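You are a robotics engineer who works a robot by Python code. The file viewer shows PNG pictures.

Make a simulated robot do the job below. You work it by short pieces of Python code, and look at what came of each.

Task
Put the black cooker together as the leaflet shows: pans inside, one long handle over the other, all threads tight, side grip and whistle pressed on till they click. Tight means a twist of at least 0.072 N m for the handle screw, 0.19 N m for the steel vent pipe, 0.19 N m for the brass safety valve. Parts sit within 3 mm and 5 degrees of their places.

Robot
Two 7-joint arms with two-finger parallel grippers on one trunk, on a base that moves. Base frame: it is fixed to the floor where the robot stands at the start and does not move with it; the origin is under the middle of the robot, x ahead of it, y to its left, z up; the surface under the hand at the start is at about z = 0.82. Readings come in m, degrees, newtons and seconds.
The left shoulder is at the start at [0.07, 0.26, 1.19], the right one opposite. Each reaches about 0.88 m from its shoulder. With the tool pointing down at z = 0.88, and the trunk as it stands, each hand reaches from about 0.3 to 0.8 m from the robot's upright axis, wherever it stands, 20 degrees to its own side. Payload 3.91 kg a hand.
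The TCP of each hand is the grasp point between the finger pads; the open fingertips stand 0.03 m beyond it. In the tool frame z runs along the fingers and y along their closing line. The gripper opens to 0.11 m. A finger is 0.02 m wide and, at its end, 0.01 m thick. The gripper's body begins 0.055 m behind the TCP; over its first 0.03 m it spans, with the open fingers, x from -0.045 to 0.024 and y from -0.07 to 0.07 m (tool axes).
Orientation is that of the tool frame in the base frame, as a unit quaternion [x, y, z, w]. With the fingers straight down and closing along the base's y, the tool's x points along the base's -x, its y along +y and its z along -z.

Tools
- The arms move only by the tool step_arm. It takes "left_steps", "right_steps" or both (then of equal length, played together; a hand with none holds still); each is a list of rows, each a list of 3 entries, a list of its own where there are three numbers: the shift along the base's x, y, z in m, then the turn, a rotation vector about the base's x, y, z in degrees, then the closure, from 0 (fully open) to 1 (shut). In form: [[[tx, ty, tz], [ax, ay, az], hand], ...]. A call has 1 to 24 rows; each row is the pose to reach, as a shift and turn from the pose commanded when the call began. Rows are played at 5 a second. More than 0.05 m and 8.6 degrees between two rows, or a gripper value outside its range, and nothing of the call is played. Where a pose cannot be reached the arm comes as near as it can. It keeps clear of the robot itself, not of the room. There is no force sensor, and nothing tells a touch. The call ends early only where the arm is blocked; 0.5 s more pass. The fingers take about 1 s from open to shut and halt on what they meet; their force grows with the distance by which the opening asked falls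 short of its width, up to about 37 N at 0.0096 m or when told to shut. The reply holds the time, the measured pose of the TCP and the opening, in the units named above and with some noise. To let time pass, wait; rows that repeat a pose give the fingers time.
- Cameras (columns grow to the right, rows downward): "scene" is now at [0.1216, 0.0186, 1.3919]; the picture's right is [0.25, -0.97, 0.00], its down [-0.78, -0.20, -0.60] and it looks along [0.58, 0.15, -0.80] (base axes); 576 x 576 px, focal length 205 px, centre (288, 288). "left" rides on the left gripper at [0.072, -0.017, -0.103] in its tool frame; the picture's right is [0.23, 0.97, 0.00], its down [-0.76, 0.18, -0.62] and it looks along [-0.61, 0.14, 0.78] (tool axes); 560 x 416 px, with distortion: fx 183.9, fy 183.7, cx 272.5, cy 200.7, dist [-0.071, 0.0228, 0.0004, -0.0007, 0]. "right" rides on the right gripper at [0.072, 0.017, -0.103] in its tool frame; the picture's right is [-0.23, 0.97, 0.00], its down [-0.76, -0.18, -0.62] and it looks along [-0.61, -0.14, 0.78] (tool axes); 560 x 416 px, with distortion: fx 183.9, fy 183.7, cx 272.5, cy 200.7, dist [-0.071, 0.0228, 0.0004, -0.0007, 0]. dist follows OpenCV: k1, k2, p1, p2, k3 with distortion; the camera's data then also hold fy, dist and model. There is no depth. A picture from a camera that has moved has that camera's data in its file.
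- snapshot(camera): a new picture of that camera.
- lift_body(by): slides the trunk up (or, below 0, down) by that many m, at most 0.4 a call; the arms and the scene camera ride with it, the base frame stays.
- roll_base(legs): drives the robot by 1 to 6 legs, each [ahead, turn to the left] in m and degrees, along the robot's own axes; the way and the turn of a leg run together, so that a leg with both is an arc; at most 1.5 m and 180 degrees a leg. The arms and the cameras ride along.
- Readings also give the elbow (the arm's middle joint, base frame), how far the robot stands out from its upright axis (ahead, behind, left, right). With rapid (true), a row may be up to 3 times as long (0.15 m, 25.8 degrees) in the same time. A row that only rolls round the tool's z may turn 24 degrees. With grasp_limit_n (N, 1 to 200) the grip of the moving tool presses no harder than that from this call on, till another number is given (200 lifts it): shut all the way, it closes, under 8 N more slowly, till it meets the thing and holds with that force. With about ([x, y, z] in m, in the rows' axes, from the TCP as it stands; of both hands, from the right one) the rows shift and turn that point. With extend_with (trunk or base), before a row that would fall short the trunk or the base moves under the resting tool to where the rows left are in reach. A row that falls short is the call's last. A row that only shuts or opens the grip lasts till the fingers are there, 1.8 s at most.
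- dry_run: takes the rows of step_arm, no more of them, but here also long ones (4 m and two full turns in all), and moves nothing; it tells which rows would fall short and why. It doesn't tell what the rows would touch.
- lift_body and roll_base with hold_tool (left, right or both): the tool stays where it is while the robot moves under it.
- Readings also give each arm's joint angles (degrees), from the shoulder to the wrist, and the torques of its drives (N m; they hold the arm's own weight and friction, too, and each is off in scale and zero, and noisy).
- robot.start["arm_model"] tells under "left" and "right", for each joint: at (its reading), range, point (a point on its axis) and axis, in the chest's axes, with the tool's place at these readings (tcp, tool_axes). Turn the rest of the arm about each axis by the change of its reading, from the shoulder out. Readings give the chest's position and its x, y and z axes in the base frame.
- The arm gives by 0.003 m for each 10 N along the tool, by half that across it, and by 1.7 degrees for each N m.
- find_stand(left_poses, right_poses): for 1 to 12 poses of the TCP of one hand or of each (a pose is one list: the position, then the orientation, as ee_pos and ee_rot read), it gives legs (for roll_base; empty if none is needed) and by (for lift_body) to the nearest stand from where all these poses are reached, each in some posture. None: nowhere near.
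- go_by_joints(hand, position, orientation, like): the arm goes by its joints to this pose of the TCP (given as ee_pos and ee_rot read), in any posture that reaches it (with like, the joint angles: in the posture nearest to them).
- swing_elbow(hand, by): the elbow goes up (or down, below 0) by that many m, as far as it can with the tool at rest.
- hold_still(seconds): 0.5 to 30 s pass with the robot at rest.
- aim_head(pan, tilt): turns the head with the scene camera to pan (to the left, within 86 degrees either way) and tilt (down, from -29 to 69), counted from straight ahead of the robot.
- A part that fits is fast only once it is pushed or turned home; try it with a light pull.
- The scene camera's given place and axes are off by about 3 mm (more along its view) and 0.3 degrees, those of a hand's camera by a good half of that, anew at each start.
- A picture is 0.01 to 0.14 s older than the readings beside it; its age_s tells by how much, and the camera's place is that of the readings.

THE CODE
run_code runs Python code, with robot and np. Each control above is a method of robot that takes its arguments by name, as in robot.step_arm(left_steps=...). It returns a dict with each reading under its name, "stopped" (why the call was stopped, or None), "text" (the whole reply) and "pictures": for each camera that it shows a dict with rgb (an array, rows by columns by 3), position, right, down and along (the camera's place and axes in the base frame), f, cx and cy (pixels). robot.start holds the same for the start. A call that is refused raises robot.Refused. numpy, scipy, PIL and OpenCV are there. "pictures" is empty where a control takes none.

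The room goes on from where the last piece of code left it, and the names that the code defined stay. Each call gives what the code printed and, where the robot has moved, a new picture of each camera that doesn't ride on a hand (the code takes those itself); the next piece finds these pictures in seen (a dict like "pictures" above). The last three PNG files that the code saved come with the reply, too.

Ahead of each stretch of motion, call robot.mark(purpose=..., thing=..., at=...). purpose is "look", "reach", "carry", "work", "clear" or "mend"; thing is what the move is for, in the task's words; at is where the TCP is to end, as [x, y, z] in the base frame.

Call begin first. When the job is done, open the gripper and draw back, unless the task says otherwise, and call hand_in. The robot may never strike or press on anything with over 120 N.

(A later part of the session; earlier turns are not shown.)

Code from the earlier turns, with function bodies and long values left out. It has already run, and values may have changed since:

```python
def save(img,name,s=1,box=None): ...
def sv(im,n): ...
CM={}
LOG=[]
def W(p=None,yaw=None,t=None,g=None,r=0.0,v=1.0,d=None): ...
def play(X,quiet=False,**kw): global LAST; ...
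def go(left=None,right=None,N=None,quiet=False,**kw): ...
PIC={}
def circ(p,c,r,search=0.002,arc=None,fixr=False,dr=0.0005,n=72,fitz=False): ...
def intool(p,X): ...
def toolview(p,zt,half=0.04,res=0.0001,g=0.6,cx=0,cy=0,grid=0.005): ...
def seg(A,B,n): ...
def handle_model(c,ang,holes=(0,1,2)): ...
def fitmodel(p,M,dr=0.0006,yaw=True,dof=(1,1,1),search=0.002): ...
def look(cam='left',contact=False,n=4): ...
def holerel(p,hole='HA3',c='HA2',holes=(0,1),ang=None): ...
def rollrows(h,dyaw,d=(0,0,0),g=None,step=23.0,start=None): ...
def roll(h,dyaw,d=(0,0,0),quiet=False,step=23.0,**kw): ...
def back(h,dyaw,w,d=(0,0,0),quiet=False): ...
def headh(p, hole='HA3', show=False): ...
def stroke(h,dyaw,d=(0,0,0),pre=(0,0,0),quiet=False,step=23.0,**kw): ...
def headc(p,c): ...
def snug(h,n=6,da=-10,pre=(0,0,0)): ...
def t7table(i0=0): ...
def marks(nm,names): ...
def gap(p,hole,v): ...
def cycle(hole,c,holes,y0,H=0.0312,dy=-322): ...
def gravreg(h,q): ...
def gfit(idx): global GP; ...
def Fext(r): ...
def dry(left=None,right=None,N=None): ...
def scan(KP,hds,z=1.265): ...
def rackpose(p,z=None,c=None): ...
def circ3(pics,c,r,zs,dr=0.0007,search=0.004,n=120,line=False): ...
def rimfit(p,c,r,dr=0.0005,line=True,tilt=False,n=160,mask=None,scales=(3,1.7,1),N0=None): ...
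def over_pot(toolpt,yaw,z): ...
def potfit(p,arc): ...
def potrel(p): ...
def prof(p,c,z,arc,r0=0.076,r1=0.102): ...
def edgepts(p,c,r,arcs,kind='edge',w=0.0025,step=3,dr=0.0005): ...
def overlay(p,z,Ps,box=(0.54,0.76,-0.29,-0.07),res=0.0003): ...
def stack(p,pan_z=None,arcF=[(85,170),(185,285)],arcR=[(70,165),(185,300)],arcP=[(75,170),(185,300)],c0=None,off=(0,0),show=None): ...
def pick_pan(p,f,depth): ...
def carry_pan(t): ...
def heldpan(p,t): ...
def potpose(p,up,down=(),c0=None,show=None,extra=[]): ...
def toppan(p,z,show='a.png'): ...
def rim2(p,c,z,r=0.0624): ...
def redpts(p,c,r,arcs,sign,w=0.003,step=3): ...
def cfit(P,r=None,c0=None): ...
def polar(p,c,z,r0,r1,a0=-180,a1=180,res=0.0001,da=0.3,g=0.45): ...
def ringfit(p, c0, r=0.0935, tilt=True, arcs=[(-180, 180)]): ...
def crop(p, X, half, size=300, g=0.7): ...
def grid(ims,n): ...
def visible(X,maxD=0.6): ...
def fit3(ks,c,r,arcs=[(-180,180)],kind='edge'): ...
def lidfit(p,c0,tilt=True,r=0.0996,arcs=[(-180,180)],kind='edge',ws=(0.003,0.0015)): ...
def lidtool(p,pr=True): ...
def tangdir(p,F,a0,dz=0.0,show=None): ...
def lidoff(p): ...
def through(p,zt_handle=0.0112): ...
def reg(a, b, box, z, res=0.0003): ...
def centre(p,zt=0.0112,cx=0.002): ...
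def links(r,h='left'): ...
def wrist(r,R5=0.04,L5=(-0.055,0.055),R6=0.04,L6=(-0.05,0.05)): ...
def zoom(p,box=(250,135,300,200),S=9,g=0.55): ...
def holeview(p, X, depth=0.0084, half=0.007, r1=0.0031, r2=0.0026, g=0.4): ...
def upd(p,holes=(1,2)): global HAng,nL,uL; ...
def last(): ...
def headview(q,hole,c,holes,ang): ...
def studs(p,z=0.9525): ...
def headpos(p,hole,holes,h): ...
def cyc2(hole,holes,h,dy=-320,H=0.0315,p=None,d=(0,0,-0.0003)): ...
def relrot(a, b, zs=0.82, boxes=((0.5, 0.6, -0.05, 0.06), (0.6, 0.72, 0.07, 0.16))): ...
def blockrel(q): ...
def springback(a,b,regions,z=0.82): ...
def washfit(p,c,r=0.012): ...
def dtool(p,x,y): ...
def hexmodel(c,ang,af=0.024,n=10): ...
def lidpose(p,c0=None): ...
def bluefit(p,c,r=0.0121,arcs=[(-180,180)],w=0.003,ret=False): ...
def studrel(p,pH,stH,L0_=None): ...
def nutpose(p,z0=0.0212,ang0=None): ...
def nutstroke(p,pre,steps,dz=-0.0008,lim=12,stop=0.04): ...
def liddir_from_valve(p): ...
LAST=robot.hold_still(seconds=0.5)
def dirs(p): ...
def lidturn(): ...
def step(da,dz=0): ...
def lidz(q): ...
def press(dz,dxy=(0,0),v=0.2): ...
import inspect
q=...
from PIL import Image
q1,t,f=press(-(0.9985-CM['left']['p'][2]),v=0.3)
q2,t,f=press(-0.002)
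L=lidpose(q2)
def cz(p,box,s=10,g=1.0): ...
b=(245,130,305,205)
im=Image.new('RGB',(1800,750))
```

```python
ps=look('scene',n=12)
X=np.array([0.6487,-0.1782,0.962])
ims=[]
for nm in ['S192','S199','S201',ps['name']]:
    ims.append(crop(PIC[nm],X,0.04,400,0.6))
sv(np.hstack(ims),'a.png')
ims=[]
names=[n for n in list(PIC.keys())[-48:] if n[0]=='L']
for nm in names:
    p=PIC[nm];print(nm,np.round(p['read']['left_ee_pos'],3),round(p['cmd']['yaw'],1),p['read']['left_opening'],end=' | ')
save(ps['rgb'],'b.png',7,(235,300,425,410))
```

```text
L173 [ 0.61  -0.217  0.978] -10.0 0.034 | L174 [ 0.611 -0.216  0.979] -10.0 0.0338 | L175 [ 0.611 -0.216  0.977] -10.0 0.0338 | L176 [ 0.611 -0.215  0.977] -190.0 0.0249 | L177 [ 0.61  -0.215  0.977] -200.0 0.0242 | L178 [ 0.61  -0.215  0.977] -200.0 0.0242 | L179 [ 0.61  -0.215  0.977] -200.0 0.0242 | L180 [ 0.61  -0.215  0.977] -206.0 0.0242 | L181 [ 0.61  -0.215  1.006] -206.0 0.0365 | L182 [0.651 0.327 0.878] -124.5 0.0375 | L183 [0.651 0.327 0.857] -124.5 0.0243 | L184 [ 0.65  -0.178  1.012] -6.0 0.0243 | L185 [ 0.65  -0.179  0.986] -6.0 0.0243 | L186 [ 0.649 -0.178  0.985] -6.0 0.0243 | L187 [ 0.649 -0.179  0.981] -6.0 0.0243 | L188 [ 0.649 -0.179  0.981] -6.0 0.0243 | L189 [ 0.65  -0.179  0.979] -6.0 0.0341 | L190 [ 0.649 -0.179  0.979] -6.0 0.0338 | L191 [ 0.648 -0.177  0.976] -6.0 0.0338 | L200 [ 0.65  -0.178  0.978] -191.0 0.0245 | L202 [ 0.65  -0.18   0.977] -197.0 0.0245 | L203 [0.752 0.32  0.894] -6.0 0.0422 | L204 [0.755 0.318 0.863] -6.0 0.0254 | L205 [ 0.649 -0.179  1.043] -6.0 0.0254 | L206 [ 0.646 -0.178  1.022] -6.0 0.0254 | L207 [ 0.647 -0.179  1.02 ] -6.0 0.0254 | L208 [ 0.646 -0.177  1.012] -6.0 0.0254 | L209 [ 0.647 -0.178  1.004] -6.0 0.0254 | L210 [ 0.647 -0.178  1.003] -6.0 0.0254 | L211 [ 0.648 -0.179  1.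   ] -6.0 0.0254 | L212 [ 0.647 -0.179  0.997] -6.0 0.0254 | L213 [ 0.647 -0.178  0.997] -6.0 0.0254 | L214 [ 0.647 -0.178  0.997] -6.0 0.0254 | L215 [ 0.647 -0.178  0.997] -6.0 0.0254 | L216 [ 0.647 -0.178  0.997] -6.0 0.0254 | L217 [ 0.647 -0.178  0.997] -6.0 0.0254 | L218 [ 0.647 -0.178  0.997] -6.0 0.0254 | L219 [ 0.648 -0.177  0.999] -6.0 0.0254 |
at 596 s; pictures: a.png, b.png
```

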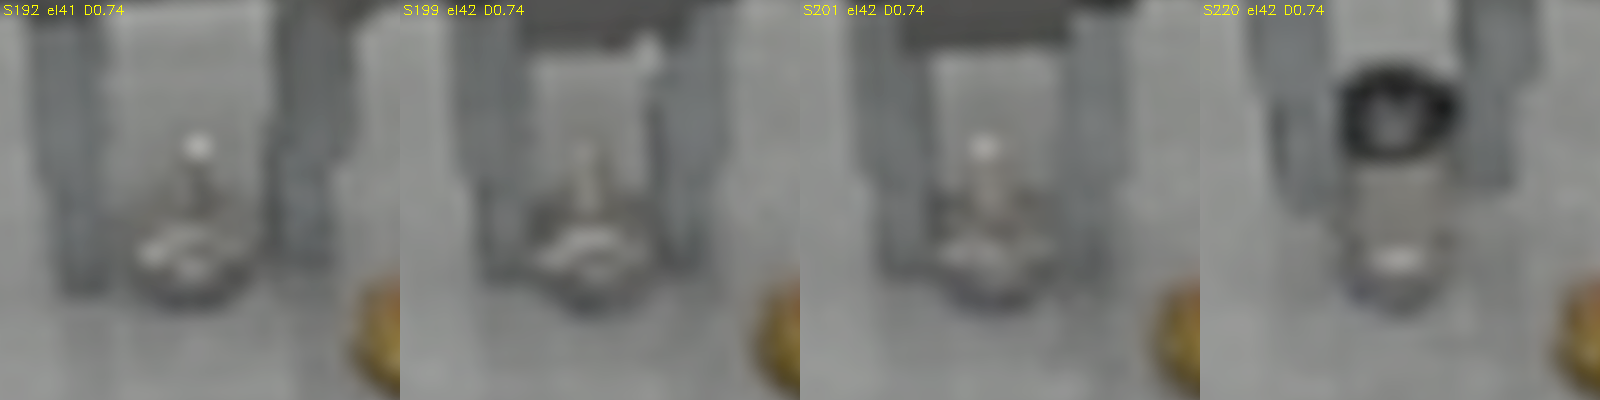

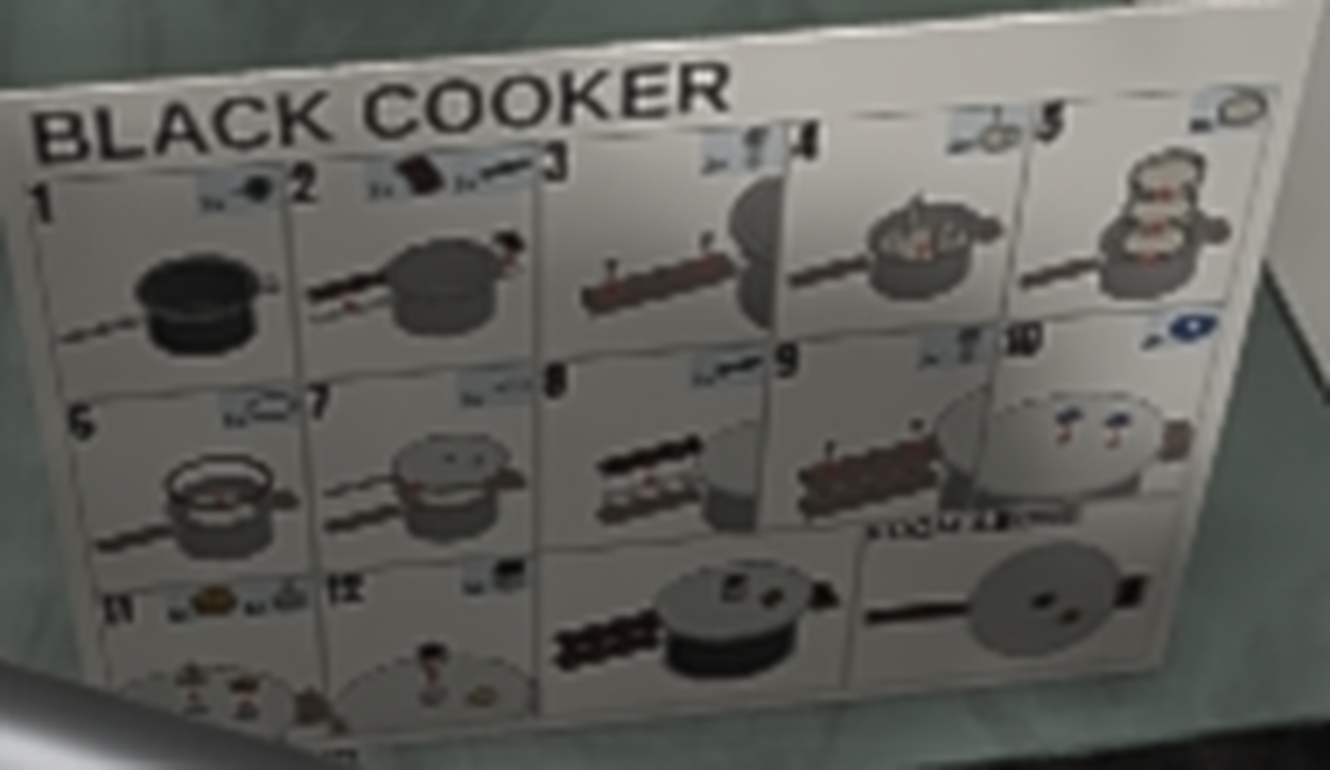

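```python
def cz2(p,X,half=0.03,size=400,g=0.6): return crop(p,X,half,size,g)
ims=[cz2(PIC['L182'],[0.651,0.327,0.84]),cz2(PIC['L183'],[0.651,0.327,0.84]),cz2(PIC['L203'],[0.755,0.318,0.84]),cz2(PIC['L204'],[0.755,0.318,0.84])]
ims2=[cz2(PIC[n],[0.6487,-0.1782,0.965]) for n in ('L205','L206','L208','L210')]
sv(np.vstack([np.hstack(ims),np.hstack(ims2)]),'a.png')
# best low-elevation views of the parts while on the tray
def best(X,n=8):
    o=[]
    for nm,p in PIC.items():
        d=np.array(X)-p['position'];D=np.linalg.norm(d)
        if d@p['along']/D>0.55: o.append((D,nm,np.degrees(np.arcsin(-d[2]/D))))
    o.sort();return o[:n]
print(best([0.651,0.327,0.84],20));print(best([0.755,0.318,0.84],20))
```

```text
[(np.float64(0.1268731701403111), 'L158', np.float64(67.8121142171828)), (np.float64(0.13083072799635184), 'L204', np.float64(74.19377078949377)), (np.float64(0.1342934934004981), 'L3', np.float64(64.93893195937291)), (np.float64(0.13440076177773022), 'L2', np.float64(65.04598490686658)), (np.float64(0.1413842622253401), 'L183', np.float64(58.1526442746252)), (np.float64(0.14441236669133645), 'L159', np.float64(70.29840730253957)), (np.float64(0.14441236669133645), 'L160', np.float64(70.29840730253957)), (np.float64(0.1454683736278161), 'L157', np.float64(70.41291820270678)), (np.float64(0.1595026647492635), 'L203', np.float64(78.37309434651621)), (np.float64(0.15961310823703048), 'L182', np.float64(62.08356385367361)), (np.float64(0.16271999590266156), 'L80', np.float64(56.01953039149357)), (np.float64(0.16277896443338072), 'L79', np.float64(56.0715917120214)), (np.float64(0.16664135337854336), 'L44', np.float64(52.62063579823994)), (np.float64(0.16809811223676777), 'L117', np.float64(52.495224778650176)), (np.float64(0.1703762598386292), 'L22', np.float64(51.88584779596385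)), (np.float64(0.1708176079089129), 'L23', np.float64(51.700092151564995)), (np.float64(0.17743213306302394), 'L150', np.float64(43.67671377287808)), (np.float64(0.18267195735298442), 'L116', np.float64(55.46358057217186)), (np.float64(0.18284453549938082), 'L73', np.float64(60.37437467563534)), (np.float64(0.18293722859064634), 'L72', np.float64(60.44466322570847))]
[(np.float64(0.14613255460448688), 'L204', np.float64(59.47817316688747)), (np.float64(0.16333924615260287), 'L183', np.float64(47.33075241746623)), (np.float64(0.16430455399749444), 'L165', np.float64(59.150300191777106)), (np.float64(0.1657319813253113), 'L158', np.float64(45.141010535135194)), (np.float64(0.17405643561360057), 'L203', np.float64(63.84192607385784)), (np.float64(0.17882811943564894), 'L182', np.float64(52.062840277283435)), (np.float64(0.17972404816965992), 'L135', np.float64(47.96079655219612)), (np.float64(0.17974935658587265), 'L159', np.float64(49.146008936738724)), (np.float64(0.17974935658587265), 'L160', np.float64(49.146008936738724)), (np.float64(0.18104074105549361), 'L157', np.float64(49.20175255301182)), (np.float64(0.18869415296470507), 'L117', np.float64(44.96812662353601)), (np.float64(0.19026095588034656), 'L134', np.float64(51.444367992951065)), (np.float64(0.20044388807943395), 'L44', np.float64(41.347757637832025)), (np.float64(0.20137159346432973), 'L116', np.float64(48.354445120416514)), (np.float64(0.20702148102096735), 'L80', np.float64(40.67577248603722)), (np.float64(0.2070501266847082), 'L79', np.float64(40.71695730362669)), (np.float64(0.2137046661264779), 'L22', np.float64(38.84849447879014)), (np.float64(0.2146953301018047), 'L23', np.float64(38.63748901902656)), (np.float64(0.21630654542998637), 'L43', np.float64(46.09604641820491)), (np.float64(0.2220178797409326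), 'L73', np.float64(45.716779719557934))]
at 596 s; pictures: a.png
```

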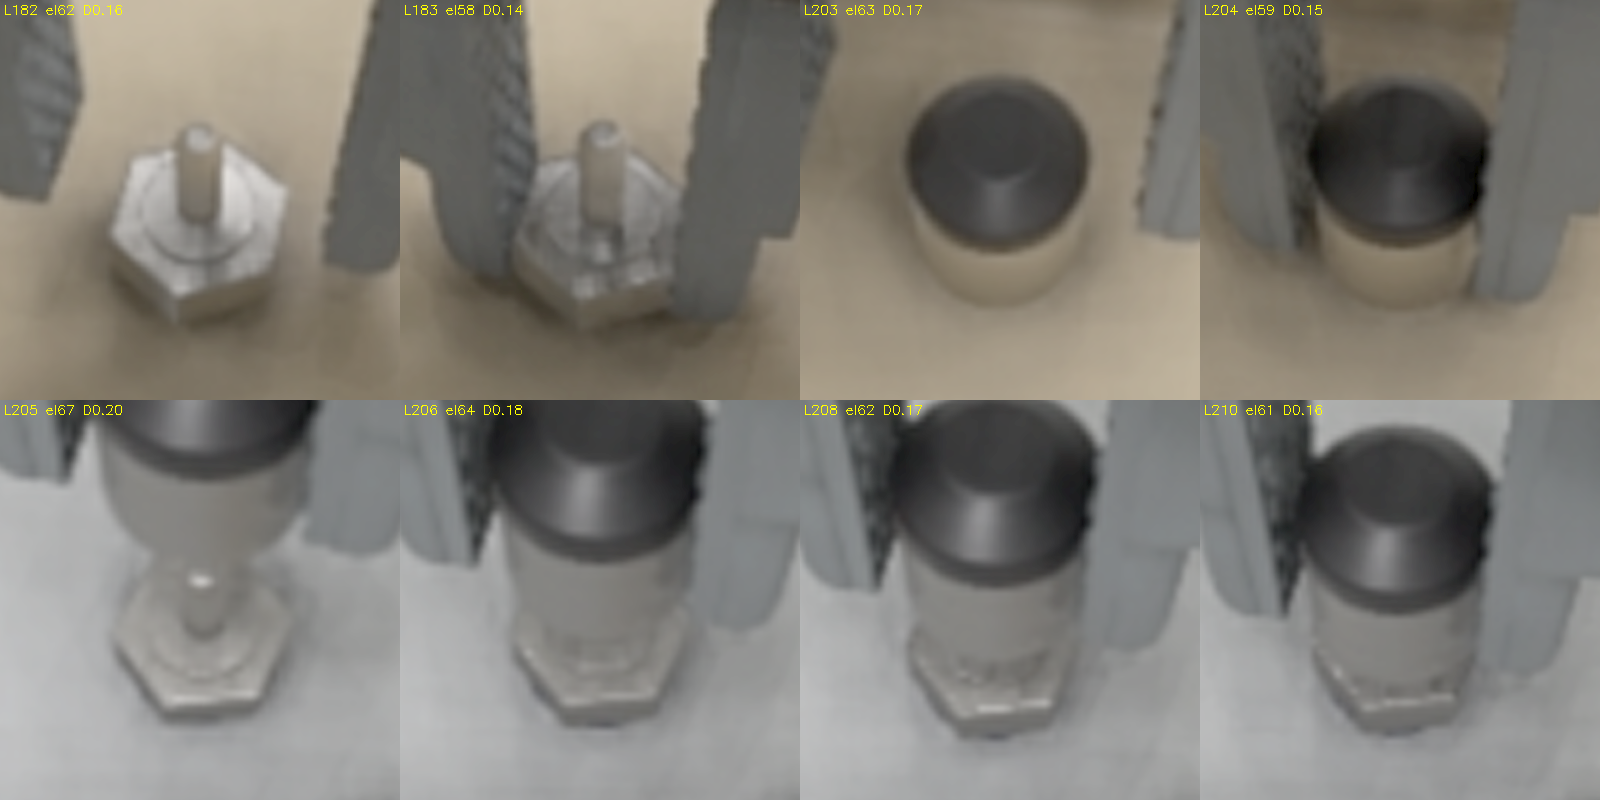

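```python
print(type(LOG),len(LOG));print(type(LOG[0]), LOG[0].keys() if isinstance(LOG[0],dict) else LOG[0])
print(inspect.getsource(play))
for nm in list(PIC.keys())[:30]:
    p=PIC[nm]
    if 'cmd' in p:
        try: F=np.round(Fext(p['read'])[0],1)
        except Exception as e: F=None
        print(nm,p['read']['clock'],np.round(p['cmd']['p'],4),p['read']['left_ee_pos'],round(p['cmd']['yaw'],1),p['read']['left_opening'],F)
```

```text
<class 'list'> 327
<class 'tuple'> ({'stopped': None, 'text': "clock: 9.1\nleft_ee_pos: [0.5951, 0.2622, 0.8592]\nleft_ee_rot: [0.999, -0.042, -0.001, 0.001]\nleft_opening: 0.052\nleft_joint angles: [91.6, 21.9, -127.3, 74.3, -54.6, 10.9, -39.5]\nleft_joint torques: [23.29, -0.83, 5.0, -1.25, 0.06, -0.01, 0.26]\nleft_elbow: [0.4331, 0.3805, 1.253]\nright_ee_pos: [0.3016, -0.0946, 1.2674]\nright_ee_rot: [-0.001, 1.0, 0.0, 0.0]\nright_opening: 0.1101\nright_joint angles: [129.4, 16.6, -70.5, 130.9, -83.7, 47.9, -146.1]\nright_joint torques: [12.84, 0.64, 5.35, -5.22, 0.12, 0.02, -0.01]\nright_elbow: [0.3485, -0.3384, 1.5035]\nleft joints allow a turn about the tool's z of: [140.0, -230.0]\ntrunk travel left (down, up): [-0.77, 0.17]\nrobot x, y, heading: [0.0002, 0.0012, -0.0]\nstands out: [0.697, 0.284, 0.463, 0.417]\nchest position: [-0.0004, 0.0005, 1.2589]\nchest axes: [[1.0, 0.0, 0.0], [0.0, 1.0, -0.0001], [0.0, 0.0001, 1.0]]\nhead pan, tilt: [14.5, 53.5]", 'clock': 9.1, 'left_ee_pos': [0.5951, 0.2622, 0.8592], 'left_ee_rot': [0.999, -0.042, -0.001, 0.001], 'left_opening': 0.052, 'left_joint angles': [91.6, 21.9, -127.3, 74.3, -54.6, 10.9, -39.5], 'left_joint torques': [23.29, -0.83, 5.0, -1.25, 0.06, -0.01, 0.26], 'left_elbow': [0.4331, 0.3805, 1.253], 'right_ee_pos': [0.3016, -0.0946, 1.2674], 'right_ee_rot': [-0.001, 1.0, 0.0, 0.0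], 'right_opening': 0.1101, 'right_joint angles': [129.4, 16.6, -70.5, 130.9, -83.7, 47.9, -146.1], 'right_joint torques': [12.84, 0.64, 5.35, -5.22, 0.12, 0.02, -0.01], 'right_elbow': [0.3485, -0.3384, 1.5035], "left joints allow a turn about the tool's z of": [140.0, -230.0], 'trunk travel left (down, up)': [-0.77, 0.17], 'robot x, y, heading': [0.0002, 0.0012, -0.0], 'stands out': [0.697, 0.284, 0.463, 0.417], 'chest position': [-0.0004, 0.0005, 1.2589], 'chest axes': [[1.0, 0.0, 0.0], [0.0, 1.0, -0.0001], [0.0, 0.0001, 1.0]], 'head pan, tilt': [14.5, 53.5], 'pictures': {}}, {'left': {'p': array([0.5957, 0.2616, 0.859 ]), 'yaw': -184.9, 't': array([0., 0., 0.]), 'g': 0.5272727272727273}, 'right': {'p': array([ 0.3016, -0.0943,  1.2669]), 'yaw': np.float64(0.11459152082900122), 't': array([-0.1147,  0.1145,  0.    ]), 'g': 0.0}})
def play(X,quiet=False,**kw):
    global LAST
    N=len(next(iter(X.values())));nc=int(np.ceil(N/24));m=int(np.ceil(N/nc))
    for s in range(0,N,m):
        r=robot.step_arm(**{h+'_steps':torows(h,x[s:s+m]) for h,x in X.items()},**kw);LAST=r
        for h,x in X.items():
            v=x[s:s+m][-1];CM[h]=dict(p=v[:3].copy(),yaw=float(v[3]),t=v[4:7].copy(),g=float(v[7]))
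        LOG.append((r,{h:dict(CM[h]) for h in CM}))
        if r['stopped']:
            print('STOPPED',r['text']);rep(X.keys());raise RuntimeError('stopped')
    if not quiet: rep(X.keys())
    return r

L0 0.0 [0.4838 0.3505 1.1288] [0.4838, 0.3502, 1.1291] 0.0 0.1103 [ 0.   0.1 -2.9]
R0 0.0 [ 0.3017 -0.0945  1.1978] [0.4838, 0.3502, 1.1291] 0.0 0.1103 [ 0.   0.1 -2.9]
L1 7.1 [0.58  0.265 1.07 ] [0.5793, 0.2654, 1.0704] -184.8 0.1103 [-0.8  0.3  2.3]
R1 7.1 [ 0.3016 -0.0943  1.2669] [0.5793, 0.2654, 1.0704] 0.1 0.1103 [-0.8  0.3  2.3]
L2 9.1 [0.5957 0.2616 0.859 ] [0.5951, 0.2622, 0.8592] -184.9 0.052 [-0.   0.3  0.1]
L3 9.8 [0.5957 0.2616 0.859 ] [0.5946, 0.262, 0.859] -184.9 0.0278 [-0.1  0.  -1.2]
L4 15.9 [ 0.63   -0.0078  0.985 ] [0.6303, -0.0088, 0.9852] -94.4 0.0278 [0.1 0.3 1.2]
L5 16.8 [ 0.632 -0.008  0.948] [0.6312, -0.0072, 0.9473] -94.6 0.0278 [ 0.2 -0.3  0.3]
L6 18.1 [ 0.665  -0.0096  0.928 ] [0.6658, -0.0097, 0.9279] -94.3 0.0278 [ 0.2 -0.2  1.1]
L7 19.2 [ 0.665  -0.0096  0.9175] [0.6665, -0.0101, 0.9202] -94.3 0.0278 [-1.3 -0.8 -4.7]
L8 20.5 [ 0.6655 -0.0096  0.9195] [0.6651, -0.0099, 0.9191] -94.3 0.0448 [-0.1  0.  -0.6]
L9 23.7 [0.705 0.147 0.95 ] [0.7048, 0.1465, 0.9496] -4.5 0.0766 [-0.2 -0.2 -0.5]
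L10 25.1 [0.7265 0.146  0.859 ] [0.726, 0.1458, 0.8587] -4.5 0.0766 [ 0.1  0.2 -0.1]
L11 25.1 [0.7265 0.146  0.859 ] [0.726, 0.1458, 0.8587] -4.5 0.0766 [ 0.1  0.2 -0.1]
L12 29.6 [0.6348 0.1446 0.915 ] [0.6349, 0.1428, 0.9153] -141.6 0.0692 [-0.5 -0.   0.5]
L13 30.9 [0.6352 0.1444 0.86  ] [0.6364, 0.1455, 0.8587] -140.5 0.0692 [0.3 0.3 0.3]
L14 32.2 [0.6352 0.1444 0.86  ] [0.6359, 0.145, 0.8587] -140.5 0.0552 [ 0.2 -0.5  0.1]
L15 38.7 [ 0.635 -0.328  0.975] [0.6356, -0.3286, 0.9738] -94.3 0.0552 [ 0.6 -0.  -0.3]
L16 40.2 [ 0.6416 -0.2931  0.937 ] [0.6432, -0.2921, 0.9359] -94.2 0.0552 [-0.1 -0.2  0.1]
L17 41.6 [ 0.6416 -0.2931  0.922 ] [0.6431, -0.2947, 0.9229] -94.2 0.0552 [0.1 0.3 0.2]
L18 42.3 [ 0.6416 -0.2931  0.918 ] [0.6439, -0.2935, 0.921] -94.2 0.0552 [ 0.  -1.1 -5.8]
at 596 s; pictures: none, as the robot has not moved
```

```python
def pl(i):
    r,c=LOG[i]
    print(i,r['clock'],np.round(c['left']['p'],4),r['left_ee_pos'],'dz %.1f'%((r['left_ee_pos'][2]-c['left']['p'][2])*1e3),r['left_opening'],np.round(Fext(r)[0],1))
for i in range(len(LOG)):
    if 39<LOG[i][0]['clock']<52: pl(i)
print()
for i in range(len(LOG)-16,len(LOG)): pl(i)
```

```text
14 40.2 [ 0.6416 -0.2931  0.937 ] [0.6432, -0.2921, 0.9359] dz -1.1 0.0552 [-0.1 -0.2  0.1]
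15 41.6 [ 0.6416 -0.2931  0.922 ] [0.6431, -0.2947, 0.9229] dz 0.9 0.0552 [0.1 0.3 0.2]
16 42.3 [ 0.6416 -0.2931  0.918 ] [0.6439, -0.2935, 0.921] dz 3.0 0.0552 [ 0.  -1.1 -5.8]
17 42.9 [ 0.6416 -0.2931  0.914 ] [0.6439, -0.2934, 0.9209] dz 6.9 0.0552 [ -1.6   0.3 -12.8]
18 43.8 [ 0.6416 -0.2931  0.9245] [0.6439, -0.2934, 0.9211] dz -3.4 0.0552 [-1.1 -0.1  5.5]
19 45.0 [ 0.6426 -0.2931  0.9215] [0.6448, -0.2915, 0.9199] dz -1.6 0.0721 [ 0.  -0.  -1.3]
20 47.4 [ 0.655 -0.06   1.   ] [0.6588, -0.059, 0.9984] dz -1.6 0.0182 [-0.6  0.4 -0.3]
21 51.0 [0.6865 0.2395 0.892 ] [0.6877, 0.2424, 0.8909] dz -1.1 0.0182 [ 0.1 -0.  -0.2]
22 51.8 [0.685  0.2373 0.8718] [0.688, 0.2399, 0.8712] dz -0.6 0.0182 [-0.2 -0.1 -0.7]

311 584.3 [0.7541 0.3177 0.8642] [0.7552, 0.318, 0.8632] dz -1.0 0.0254 [ 0.4 -0.2  0.2]
312 587.9 [ 0.6475 -0.1788  1.045 ] [0.6486, -0.1788, 1.0433] dz -1.7 0.0254 [0.3 0.2 0. ]
313 588.9 [ 0.646  -0.1791  1.021 ] [0.646, -0.1783, 1.0216] dz 0.6 0.0254 [-0.6  0.4  0.8]
314 589.4 [ 0.6466 -0.1793  1.0208] [0.6472, -0.1789, 1.0201] dz -0.7 0.0254 [-0.  -0.2 -0.1]
315 590.2 [ 0.6466 -0.1793  1.0144] [0.6465, -0.1774, 1.0123] dz -2.1 0.0254 [ 0.3 -0.2  0.8]
316 590.8 [ 0.6463 -0.1792  1.0064] [0.6472, -0.1782, 1.0043] dz -2.1 0.0254 [-0.1 -0.1  0.9]
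317 591.3 [ 0.6463 -0.1792  1.0039] [0.6471, -0.1777, 1.0026] dz -1.3 0.0254 [0.4 0.3 1.2]
318 591.9 [ 0.6463 -0.1792  1.0014] [0.6482, -0.1791, 0.9998] dz -1.6 0.0254 [0.5 0.1 0.4]
319 592.5 [ 0.6463 -0.1792  0.9989] [0.6474, -0.1793, 0.9974] dz -1.5 0.0254 [0.1 0.4 0.1]
320 593.1 [ 0.6463 -0.1792  0.9964] [0.6467, -0.1781, 0.9967] dz 0.3 0.0254 [-3.   0.9 -2. ]
321 593.5 [ 0.6463 -0.1792  0.9939] [0.6467, -0.1781, 0.9967] dz 2.8 0.0254 [-1.2  0.3 -5.9]
322 594.0 [ 0.6463 -0.1792  0.9914] [0.6467, -0.1781, 0.9967] dz 5.3 0.0254 [ -1.8  -0.6 -11.5]
323 594.5 [ 0.6463 -0.1792  0.9889] [0.6467, -0.1781, 0.9967] dz 7.8 0.0254 [ -0.8  -0.7 -16.3]
324 594.9 [ 0.6463 -0.1792  0.9869] [0.6466, -0.178, 0.9967] dz 9.8 0.0254 [ -3.7  -0.6 -19. ]
325 595.4 [ 0.6463 -0.1792  0.9985] [0.6468, -0.1781, 0.9967] dz -1.8 0.0254 [1.8 0.5 1.8]
326 596.0 [ 0.6463 -0.1792  1.0005] [0.648, -0.1774, 0.9988] dz -1.7 0.0254 [0.2 0.1 0.4]
at 596 s; pictures: none, as the robot has not moved
```

```python
robot.mark(purpose="mend",thing="whistle",at=[0.6466,-0.1790,1.031])
q3,t,f=press(-0.005,v=0.3);print(LAST['left_ee_pos'])
if t[2]>0.0600:
    q4,t,f=press(-(1.031-CM['left']['p'][2]),dxy=(0.0002,0.0002),v=0.5);print(LAST['left_ee_pos'],LAST['left_ee_rot'])
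    sv(np.hstack([zoom(q3,(245,110,305,205),8),zoom(q4,(245,110,305,205),8)]),'a.png')
    print(lidpose(q4))
```

```text
cmd z 1.0055  lid [-0.7 -0.2 60.8] F [-0.4  0.4  0.7] cap px [0.01 0.05]
[0.6479, -0.1782, 1.0039]
cmd z 1.0310  lid [-0.5 -1.5 86.1] F [-0.5  0.3  2.6] cap px [-0.1   0.12]
[0.6485, -0.1775, 1.0293] [0.055, 0.998, 0.002, 0.001]
(array([ 0.6493, -0.1793,  0.9435]), array([ 0.6489, -0.1792,  0.9431]), 'mad 0.15 n 85', 'mad 0.05 n 56')
at 598 s; pictures: scene, a.png
```

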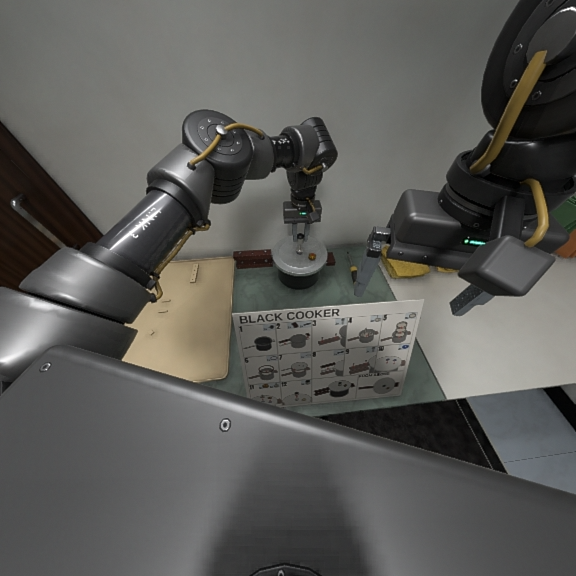

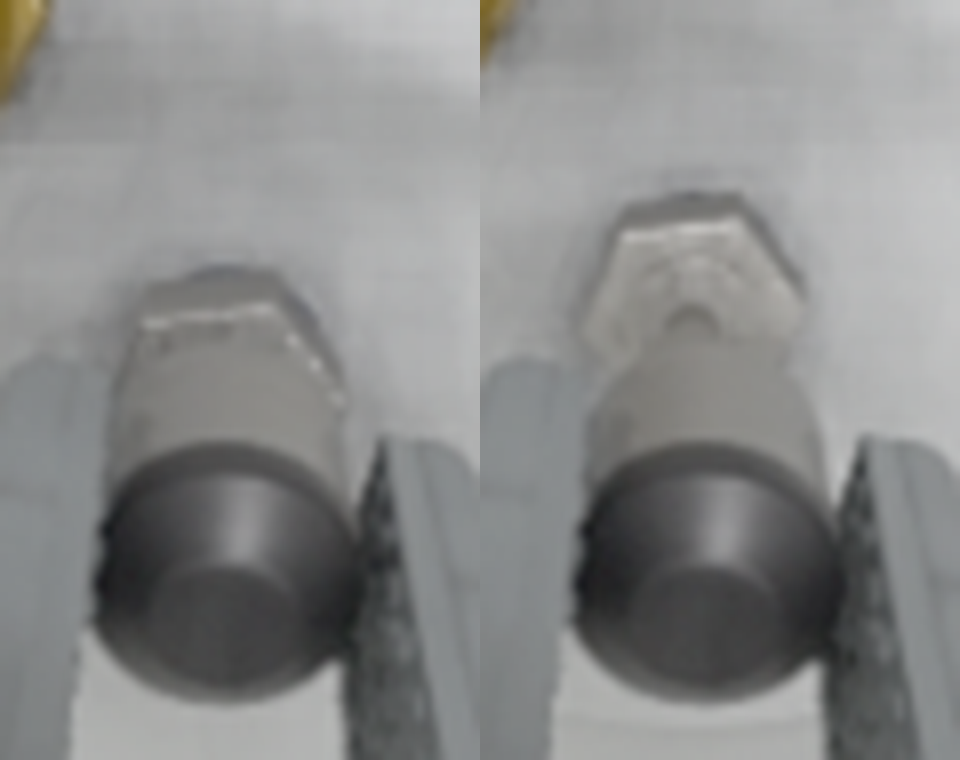

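```python
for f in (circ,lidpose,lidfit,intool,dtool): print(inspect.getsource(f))
for nm in ['L205','L206','L207','L208','L209','L210','L211','L212','L213','L217','L218','L219',q3['name'],q4['name']]:
    p=PIC[nm];print(nm,np.round(p['cmd']['p'],4),p['read']['left_ee_pos'],p['read']['left_ee_rot'],np.round(lidz(p)*1e3,1))
sv(np.hstack([toolview(q4,0.0085,0.025,0.00008),toolview(q4,0.0385,0.025,0.00008),toolview(q4,0.0861-0.0152,0.025,0.00008)]),'a.png')
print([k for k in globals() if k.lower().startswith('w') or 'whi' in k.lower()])
```

```text
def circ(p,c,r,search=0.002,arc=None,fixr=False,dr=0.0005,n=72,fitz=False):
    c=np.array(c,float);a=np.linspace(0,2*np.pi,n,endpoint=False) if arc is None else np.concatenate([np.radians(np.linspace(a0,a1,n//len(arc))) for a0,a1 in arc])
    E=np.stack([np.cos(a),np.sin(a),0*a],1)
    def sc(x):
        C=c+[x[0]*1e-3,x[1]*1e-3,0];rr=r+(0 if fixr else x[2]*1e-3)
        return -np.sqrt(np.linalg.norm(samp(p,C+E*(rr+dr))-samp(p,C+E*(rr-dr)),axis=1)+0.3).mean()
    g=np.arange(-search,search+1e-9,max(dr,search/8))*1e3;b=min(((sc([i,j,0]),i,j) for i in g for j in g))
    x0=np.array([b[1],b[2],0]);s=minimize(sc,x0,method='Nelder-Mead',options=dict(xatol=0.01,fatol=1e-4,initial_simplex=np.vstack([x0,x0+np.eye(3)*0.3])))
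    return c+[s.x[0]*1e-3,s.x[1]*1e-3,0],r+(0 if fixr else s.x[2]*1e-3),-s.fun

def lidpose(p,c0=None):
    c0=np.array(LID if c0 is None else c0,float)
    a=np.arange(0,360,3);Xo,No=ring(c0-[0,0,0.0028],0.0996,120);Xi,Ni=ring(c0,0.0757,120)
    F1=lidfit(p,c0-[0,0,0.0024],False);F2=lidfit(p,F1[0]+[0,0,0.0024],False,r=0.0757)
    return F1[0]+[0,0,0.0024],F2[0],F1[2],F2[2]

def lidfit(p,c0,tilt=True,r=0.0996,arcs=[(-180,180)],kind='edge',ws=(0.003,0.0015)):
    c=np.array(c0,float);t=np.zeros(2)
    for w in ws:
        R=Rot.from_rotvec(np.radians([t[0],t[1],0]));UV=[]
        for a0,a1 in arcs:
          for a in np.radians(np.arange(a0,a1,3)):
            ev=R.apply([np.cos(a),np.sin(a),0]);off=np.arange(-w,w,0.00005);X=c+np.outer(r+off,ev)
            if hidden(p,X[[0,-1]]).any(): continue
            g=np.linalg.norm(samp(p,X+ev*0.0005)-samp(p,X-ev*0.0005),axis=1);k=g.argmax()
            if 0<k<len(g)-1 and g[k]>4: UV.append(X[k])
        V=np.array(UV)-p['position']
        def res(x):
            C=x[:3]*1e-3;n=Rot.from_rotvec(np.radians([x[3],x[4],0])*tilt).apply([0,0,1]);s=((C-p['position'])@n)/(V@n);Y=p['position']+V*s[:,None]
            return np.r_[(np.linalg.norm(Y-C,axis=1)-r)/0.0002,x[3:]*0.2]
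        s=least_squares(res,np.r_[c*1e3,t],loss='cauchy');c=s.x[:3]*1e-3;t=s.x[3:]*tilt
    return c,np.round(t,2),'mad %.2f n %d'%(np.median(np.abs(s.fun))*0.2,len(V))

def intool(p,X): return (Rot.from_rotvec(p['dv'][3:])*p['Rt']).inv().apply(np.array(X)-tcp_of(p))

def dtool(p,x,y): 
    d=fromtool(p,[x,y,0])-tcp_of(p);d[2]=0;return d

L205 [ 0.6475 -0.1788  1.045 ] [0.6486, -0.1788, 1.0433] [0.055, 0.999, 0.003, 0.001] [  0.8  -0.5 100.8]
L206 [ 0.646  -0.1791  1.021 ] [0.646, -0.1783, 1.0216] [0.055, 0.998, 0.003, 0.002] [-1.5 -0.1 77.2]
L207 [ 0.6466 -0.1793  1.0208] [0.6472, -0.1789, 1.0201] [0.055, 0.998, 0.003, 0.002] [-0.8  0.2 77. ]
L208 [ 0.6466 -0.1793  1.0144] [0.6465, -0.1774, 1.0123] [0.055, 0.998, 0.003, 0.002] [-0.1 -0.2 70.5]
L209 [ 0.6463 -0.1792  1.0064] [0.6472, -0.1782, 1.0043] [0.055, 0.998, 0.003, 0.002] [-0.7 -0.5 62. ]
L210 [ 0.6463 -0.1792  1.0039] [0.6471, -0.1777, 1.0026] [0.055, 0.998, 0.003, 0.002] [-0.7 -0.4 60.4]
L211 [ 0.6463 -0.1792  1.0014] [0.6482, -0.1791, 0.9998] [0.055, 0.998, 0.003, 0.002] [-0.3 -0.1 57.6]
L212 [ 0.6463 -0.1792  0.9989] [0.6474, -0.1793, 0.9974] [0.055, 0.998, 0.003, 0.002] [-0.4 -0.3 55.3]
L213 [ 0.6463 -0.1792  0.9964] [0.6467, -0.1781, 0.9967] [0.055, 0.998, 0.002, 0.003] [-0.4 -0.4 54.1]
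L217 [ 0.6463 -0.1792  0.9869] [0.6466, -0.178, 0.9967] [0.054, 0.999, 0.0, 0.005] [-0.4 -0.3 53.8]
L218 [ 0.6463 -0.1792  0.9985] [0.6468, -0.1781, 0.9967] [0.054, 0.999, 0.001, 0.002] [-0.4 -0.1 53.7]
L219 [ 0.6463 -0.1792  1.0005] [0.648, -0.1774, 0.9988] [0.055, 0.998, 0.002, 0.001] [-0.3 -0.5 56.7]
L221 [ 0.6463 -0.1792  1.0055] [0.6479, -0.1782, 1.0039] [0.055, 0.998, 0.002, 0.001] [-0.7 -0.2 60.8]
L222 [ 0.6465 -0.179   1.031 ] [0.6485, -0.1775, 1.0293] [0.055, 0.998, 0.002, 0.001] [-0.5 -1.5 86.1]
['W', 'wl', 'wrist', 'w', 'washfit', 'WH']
at 598 s; pictures: a.png
```

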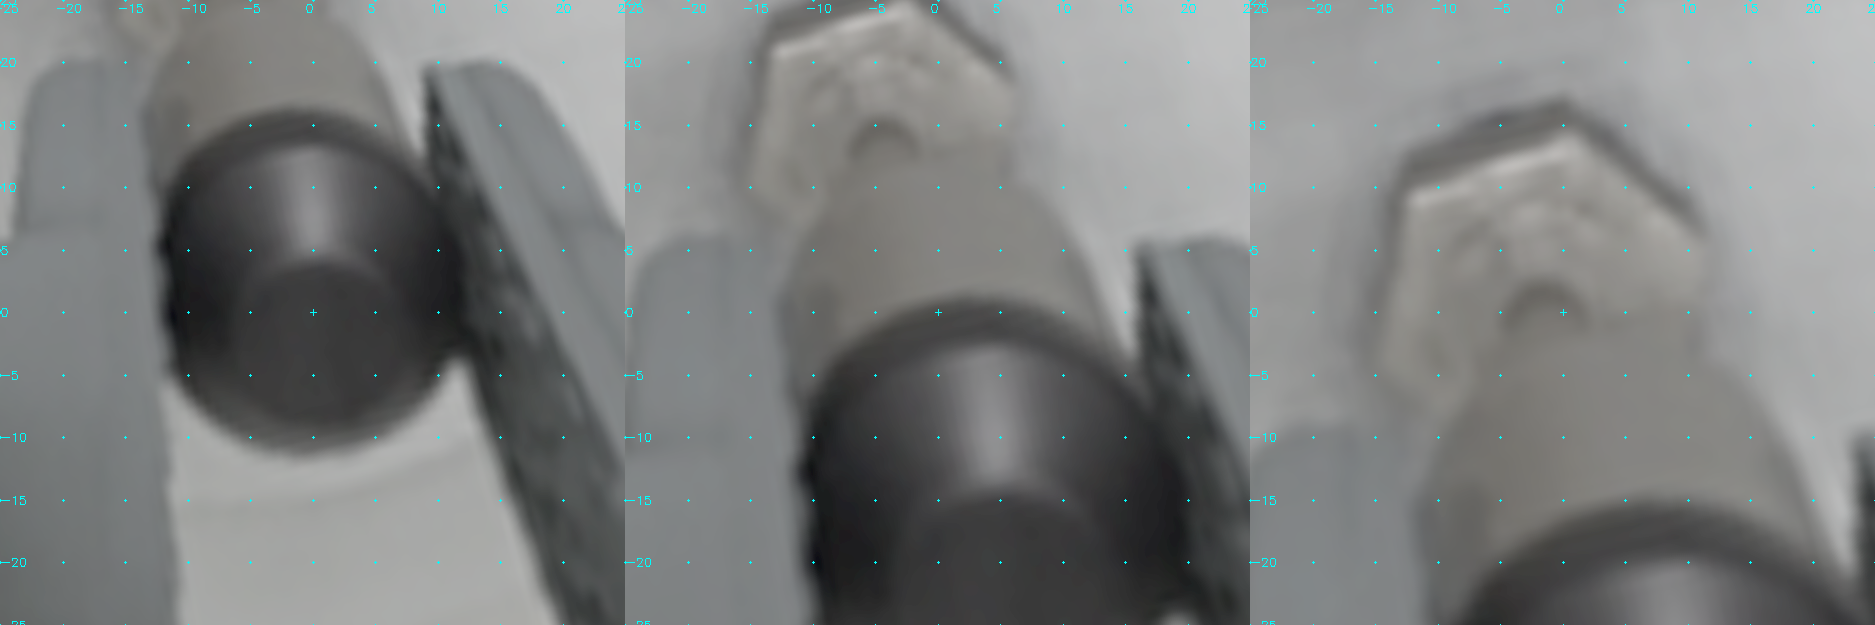

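```python
robot.mark(purpose="mend",thing="whistle",at=[0.6465,-0.1795,0.984])
d=np.array([0.6465,-0.1796,1.0200])-CM['left']['p']
q5,t,f=press(-d[2],dxy=d[:2],v=0.3);print(LAST['left_ee_pos'],LAST['left_ee_rot'])
print(dtool(q5,t[0]+0.00045,t[1]+0.0002))
```

```text
cmd z 1.0200  lid [-0.6 -1.2 76.8] F [ 0.  -0.3  0.3] cap px [-0.04  0.09]
[0.6477, -0.1788, 1.0181] [0.055, 0.998, 0.002, 0.001]
[ 0.0001 -0.001   0.    ]
at 598 s; pictures: scene
```

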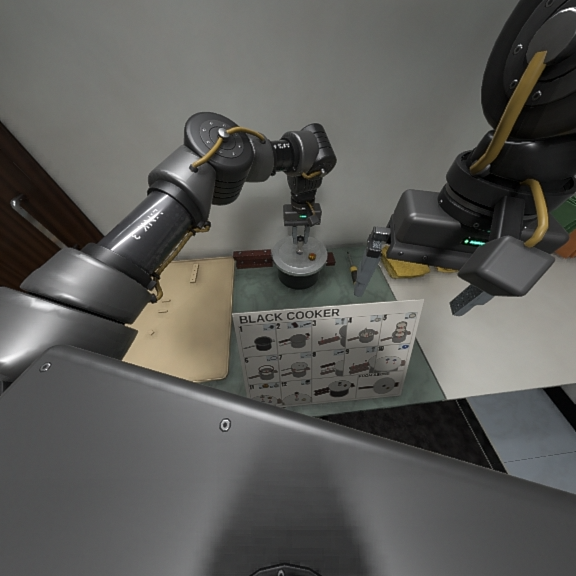

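```python
go(left=[W(d=[0.0001,-0.001,-0.0005],v=0.2,r=0.0003),W(d=[0,0,-0.0105],v=0.2)],quiet=True)
print(CM['left']['p'])
q6=look(n=5,contact=True);t=lidz(q6);f=Fext(LAST)[0];print(np.round(t*1e3,1),np.round(f,1),LAST['left_ee_pos'])
```

```text
[ 0.6466 -0.1806  1.009 ]
[-0.6  0.2 64.5] [0.3 0.  0.8] [0.6466, -0.179, 1.0076]
at 599 s; pictures: scene
```

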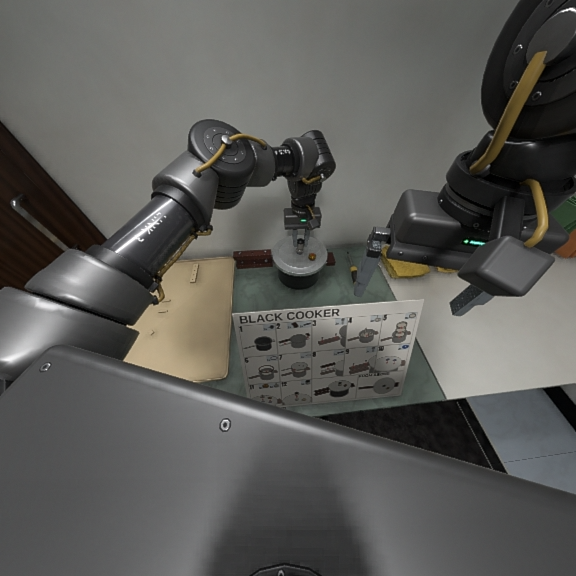

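```python
q7,t,f=press(CM['left']['p'][2]-0.990,dxy=(-0.0001,0.0006),v=0.2);print(LAST['left_ee_pos'],LAST['left_ee_rot'])
q8,t,f=press(0.0065,v=0.2);print(LAST['left_ee_pos'],LAST['left_ee_rot'],LAST['left_opening'])
```

```text
cmd z 0.9900  lid [-0.3 -0.2 53.6] F [  0.4  -1.  -13.4] cap px [0.01 0.12]
[0.6462, -0.1786, 0.9952] [0.054, 0.999, 0.001, 0.004]
cmd z 0.9835  lid [-0.2 -0.1 51.3] F [  0.1  -0.6 -21.5] cap px [-0.02  1.94]
[0.6471, -0.1786, 0.9937] [0.054, 0.999, 0.0, 0.006] 0.026
at 601 s; pictures: scene
```

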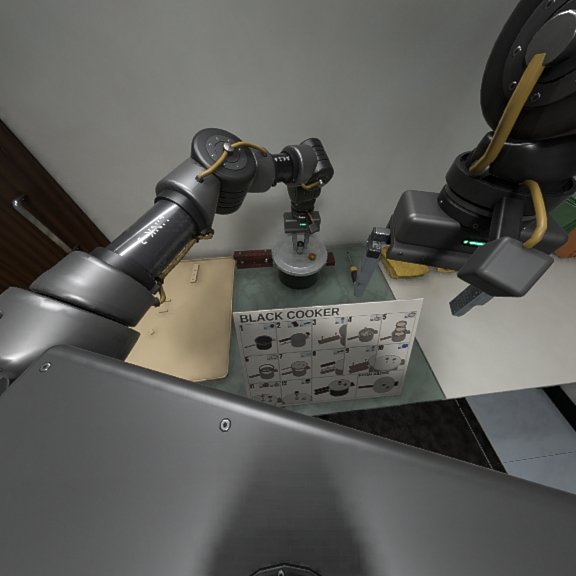

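```python
robot.mark(purpose="work",thing="whistle",at=[0.6465,-0.180,0.9975])
q9,t,f=press(-(0.9975-CM['left']['p'][2]),v=0.3);print(LAST['left_ee_pos'],LAST['left_ee_rot'],LAST['left_opening'])
print(lidpose(q9))
sv(np.hstack([zoom(q7,(245,120,305,205),8),zoom(q8,(245,120,305,205),8),zoom(q9,(245,120,305,205),8)]),'a.png')
```

```text
cmd z 0.9975  lid [-1.1 -0.1 53.1] F [-2.3  0.  -0.2] cap px [-0.03  2.04]
[0.6473, -0.1793, 0.995] [0.054, 0.999, 0.003, 0.002] 0.0253
(array([ 0.6489, -0.1793,  0.9421]), array([ 0.6484, -0.1792,  0.9417]), 'mad 0.13 n 84', 'mad 0.05 n 49')
at 602 s; pictures: scene, a.png
```

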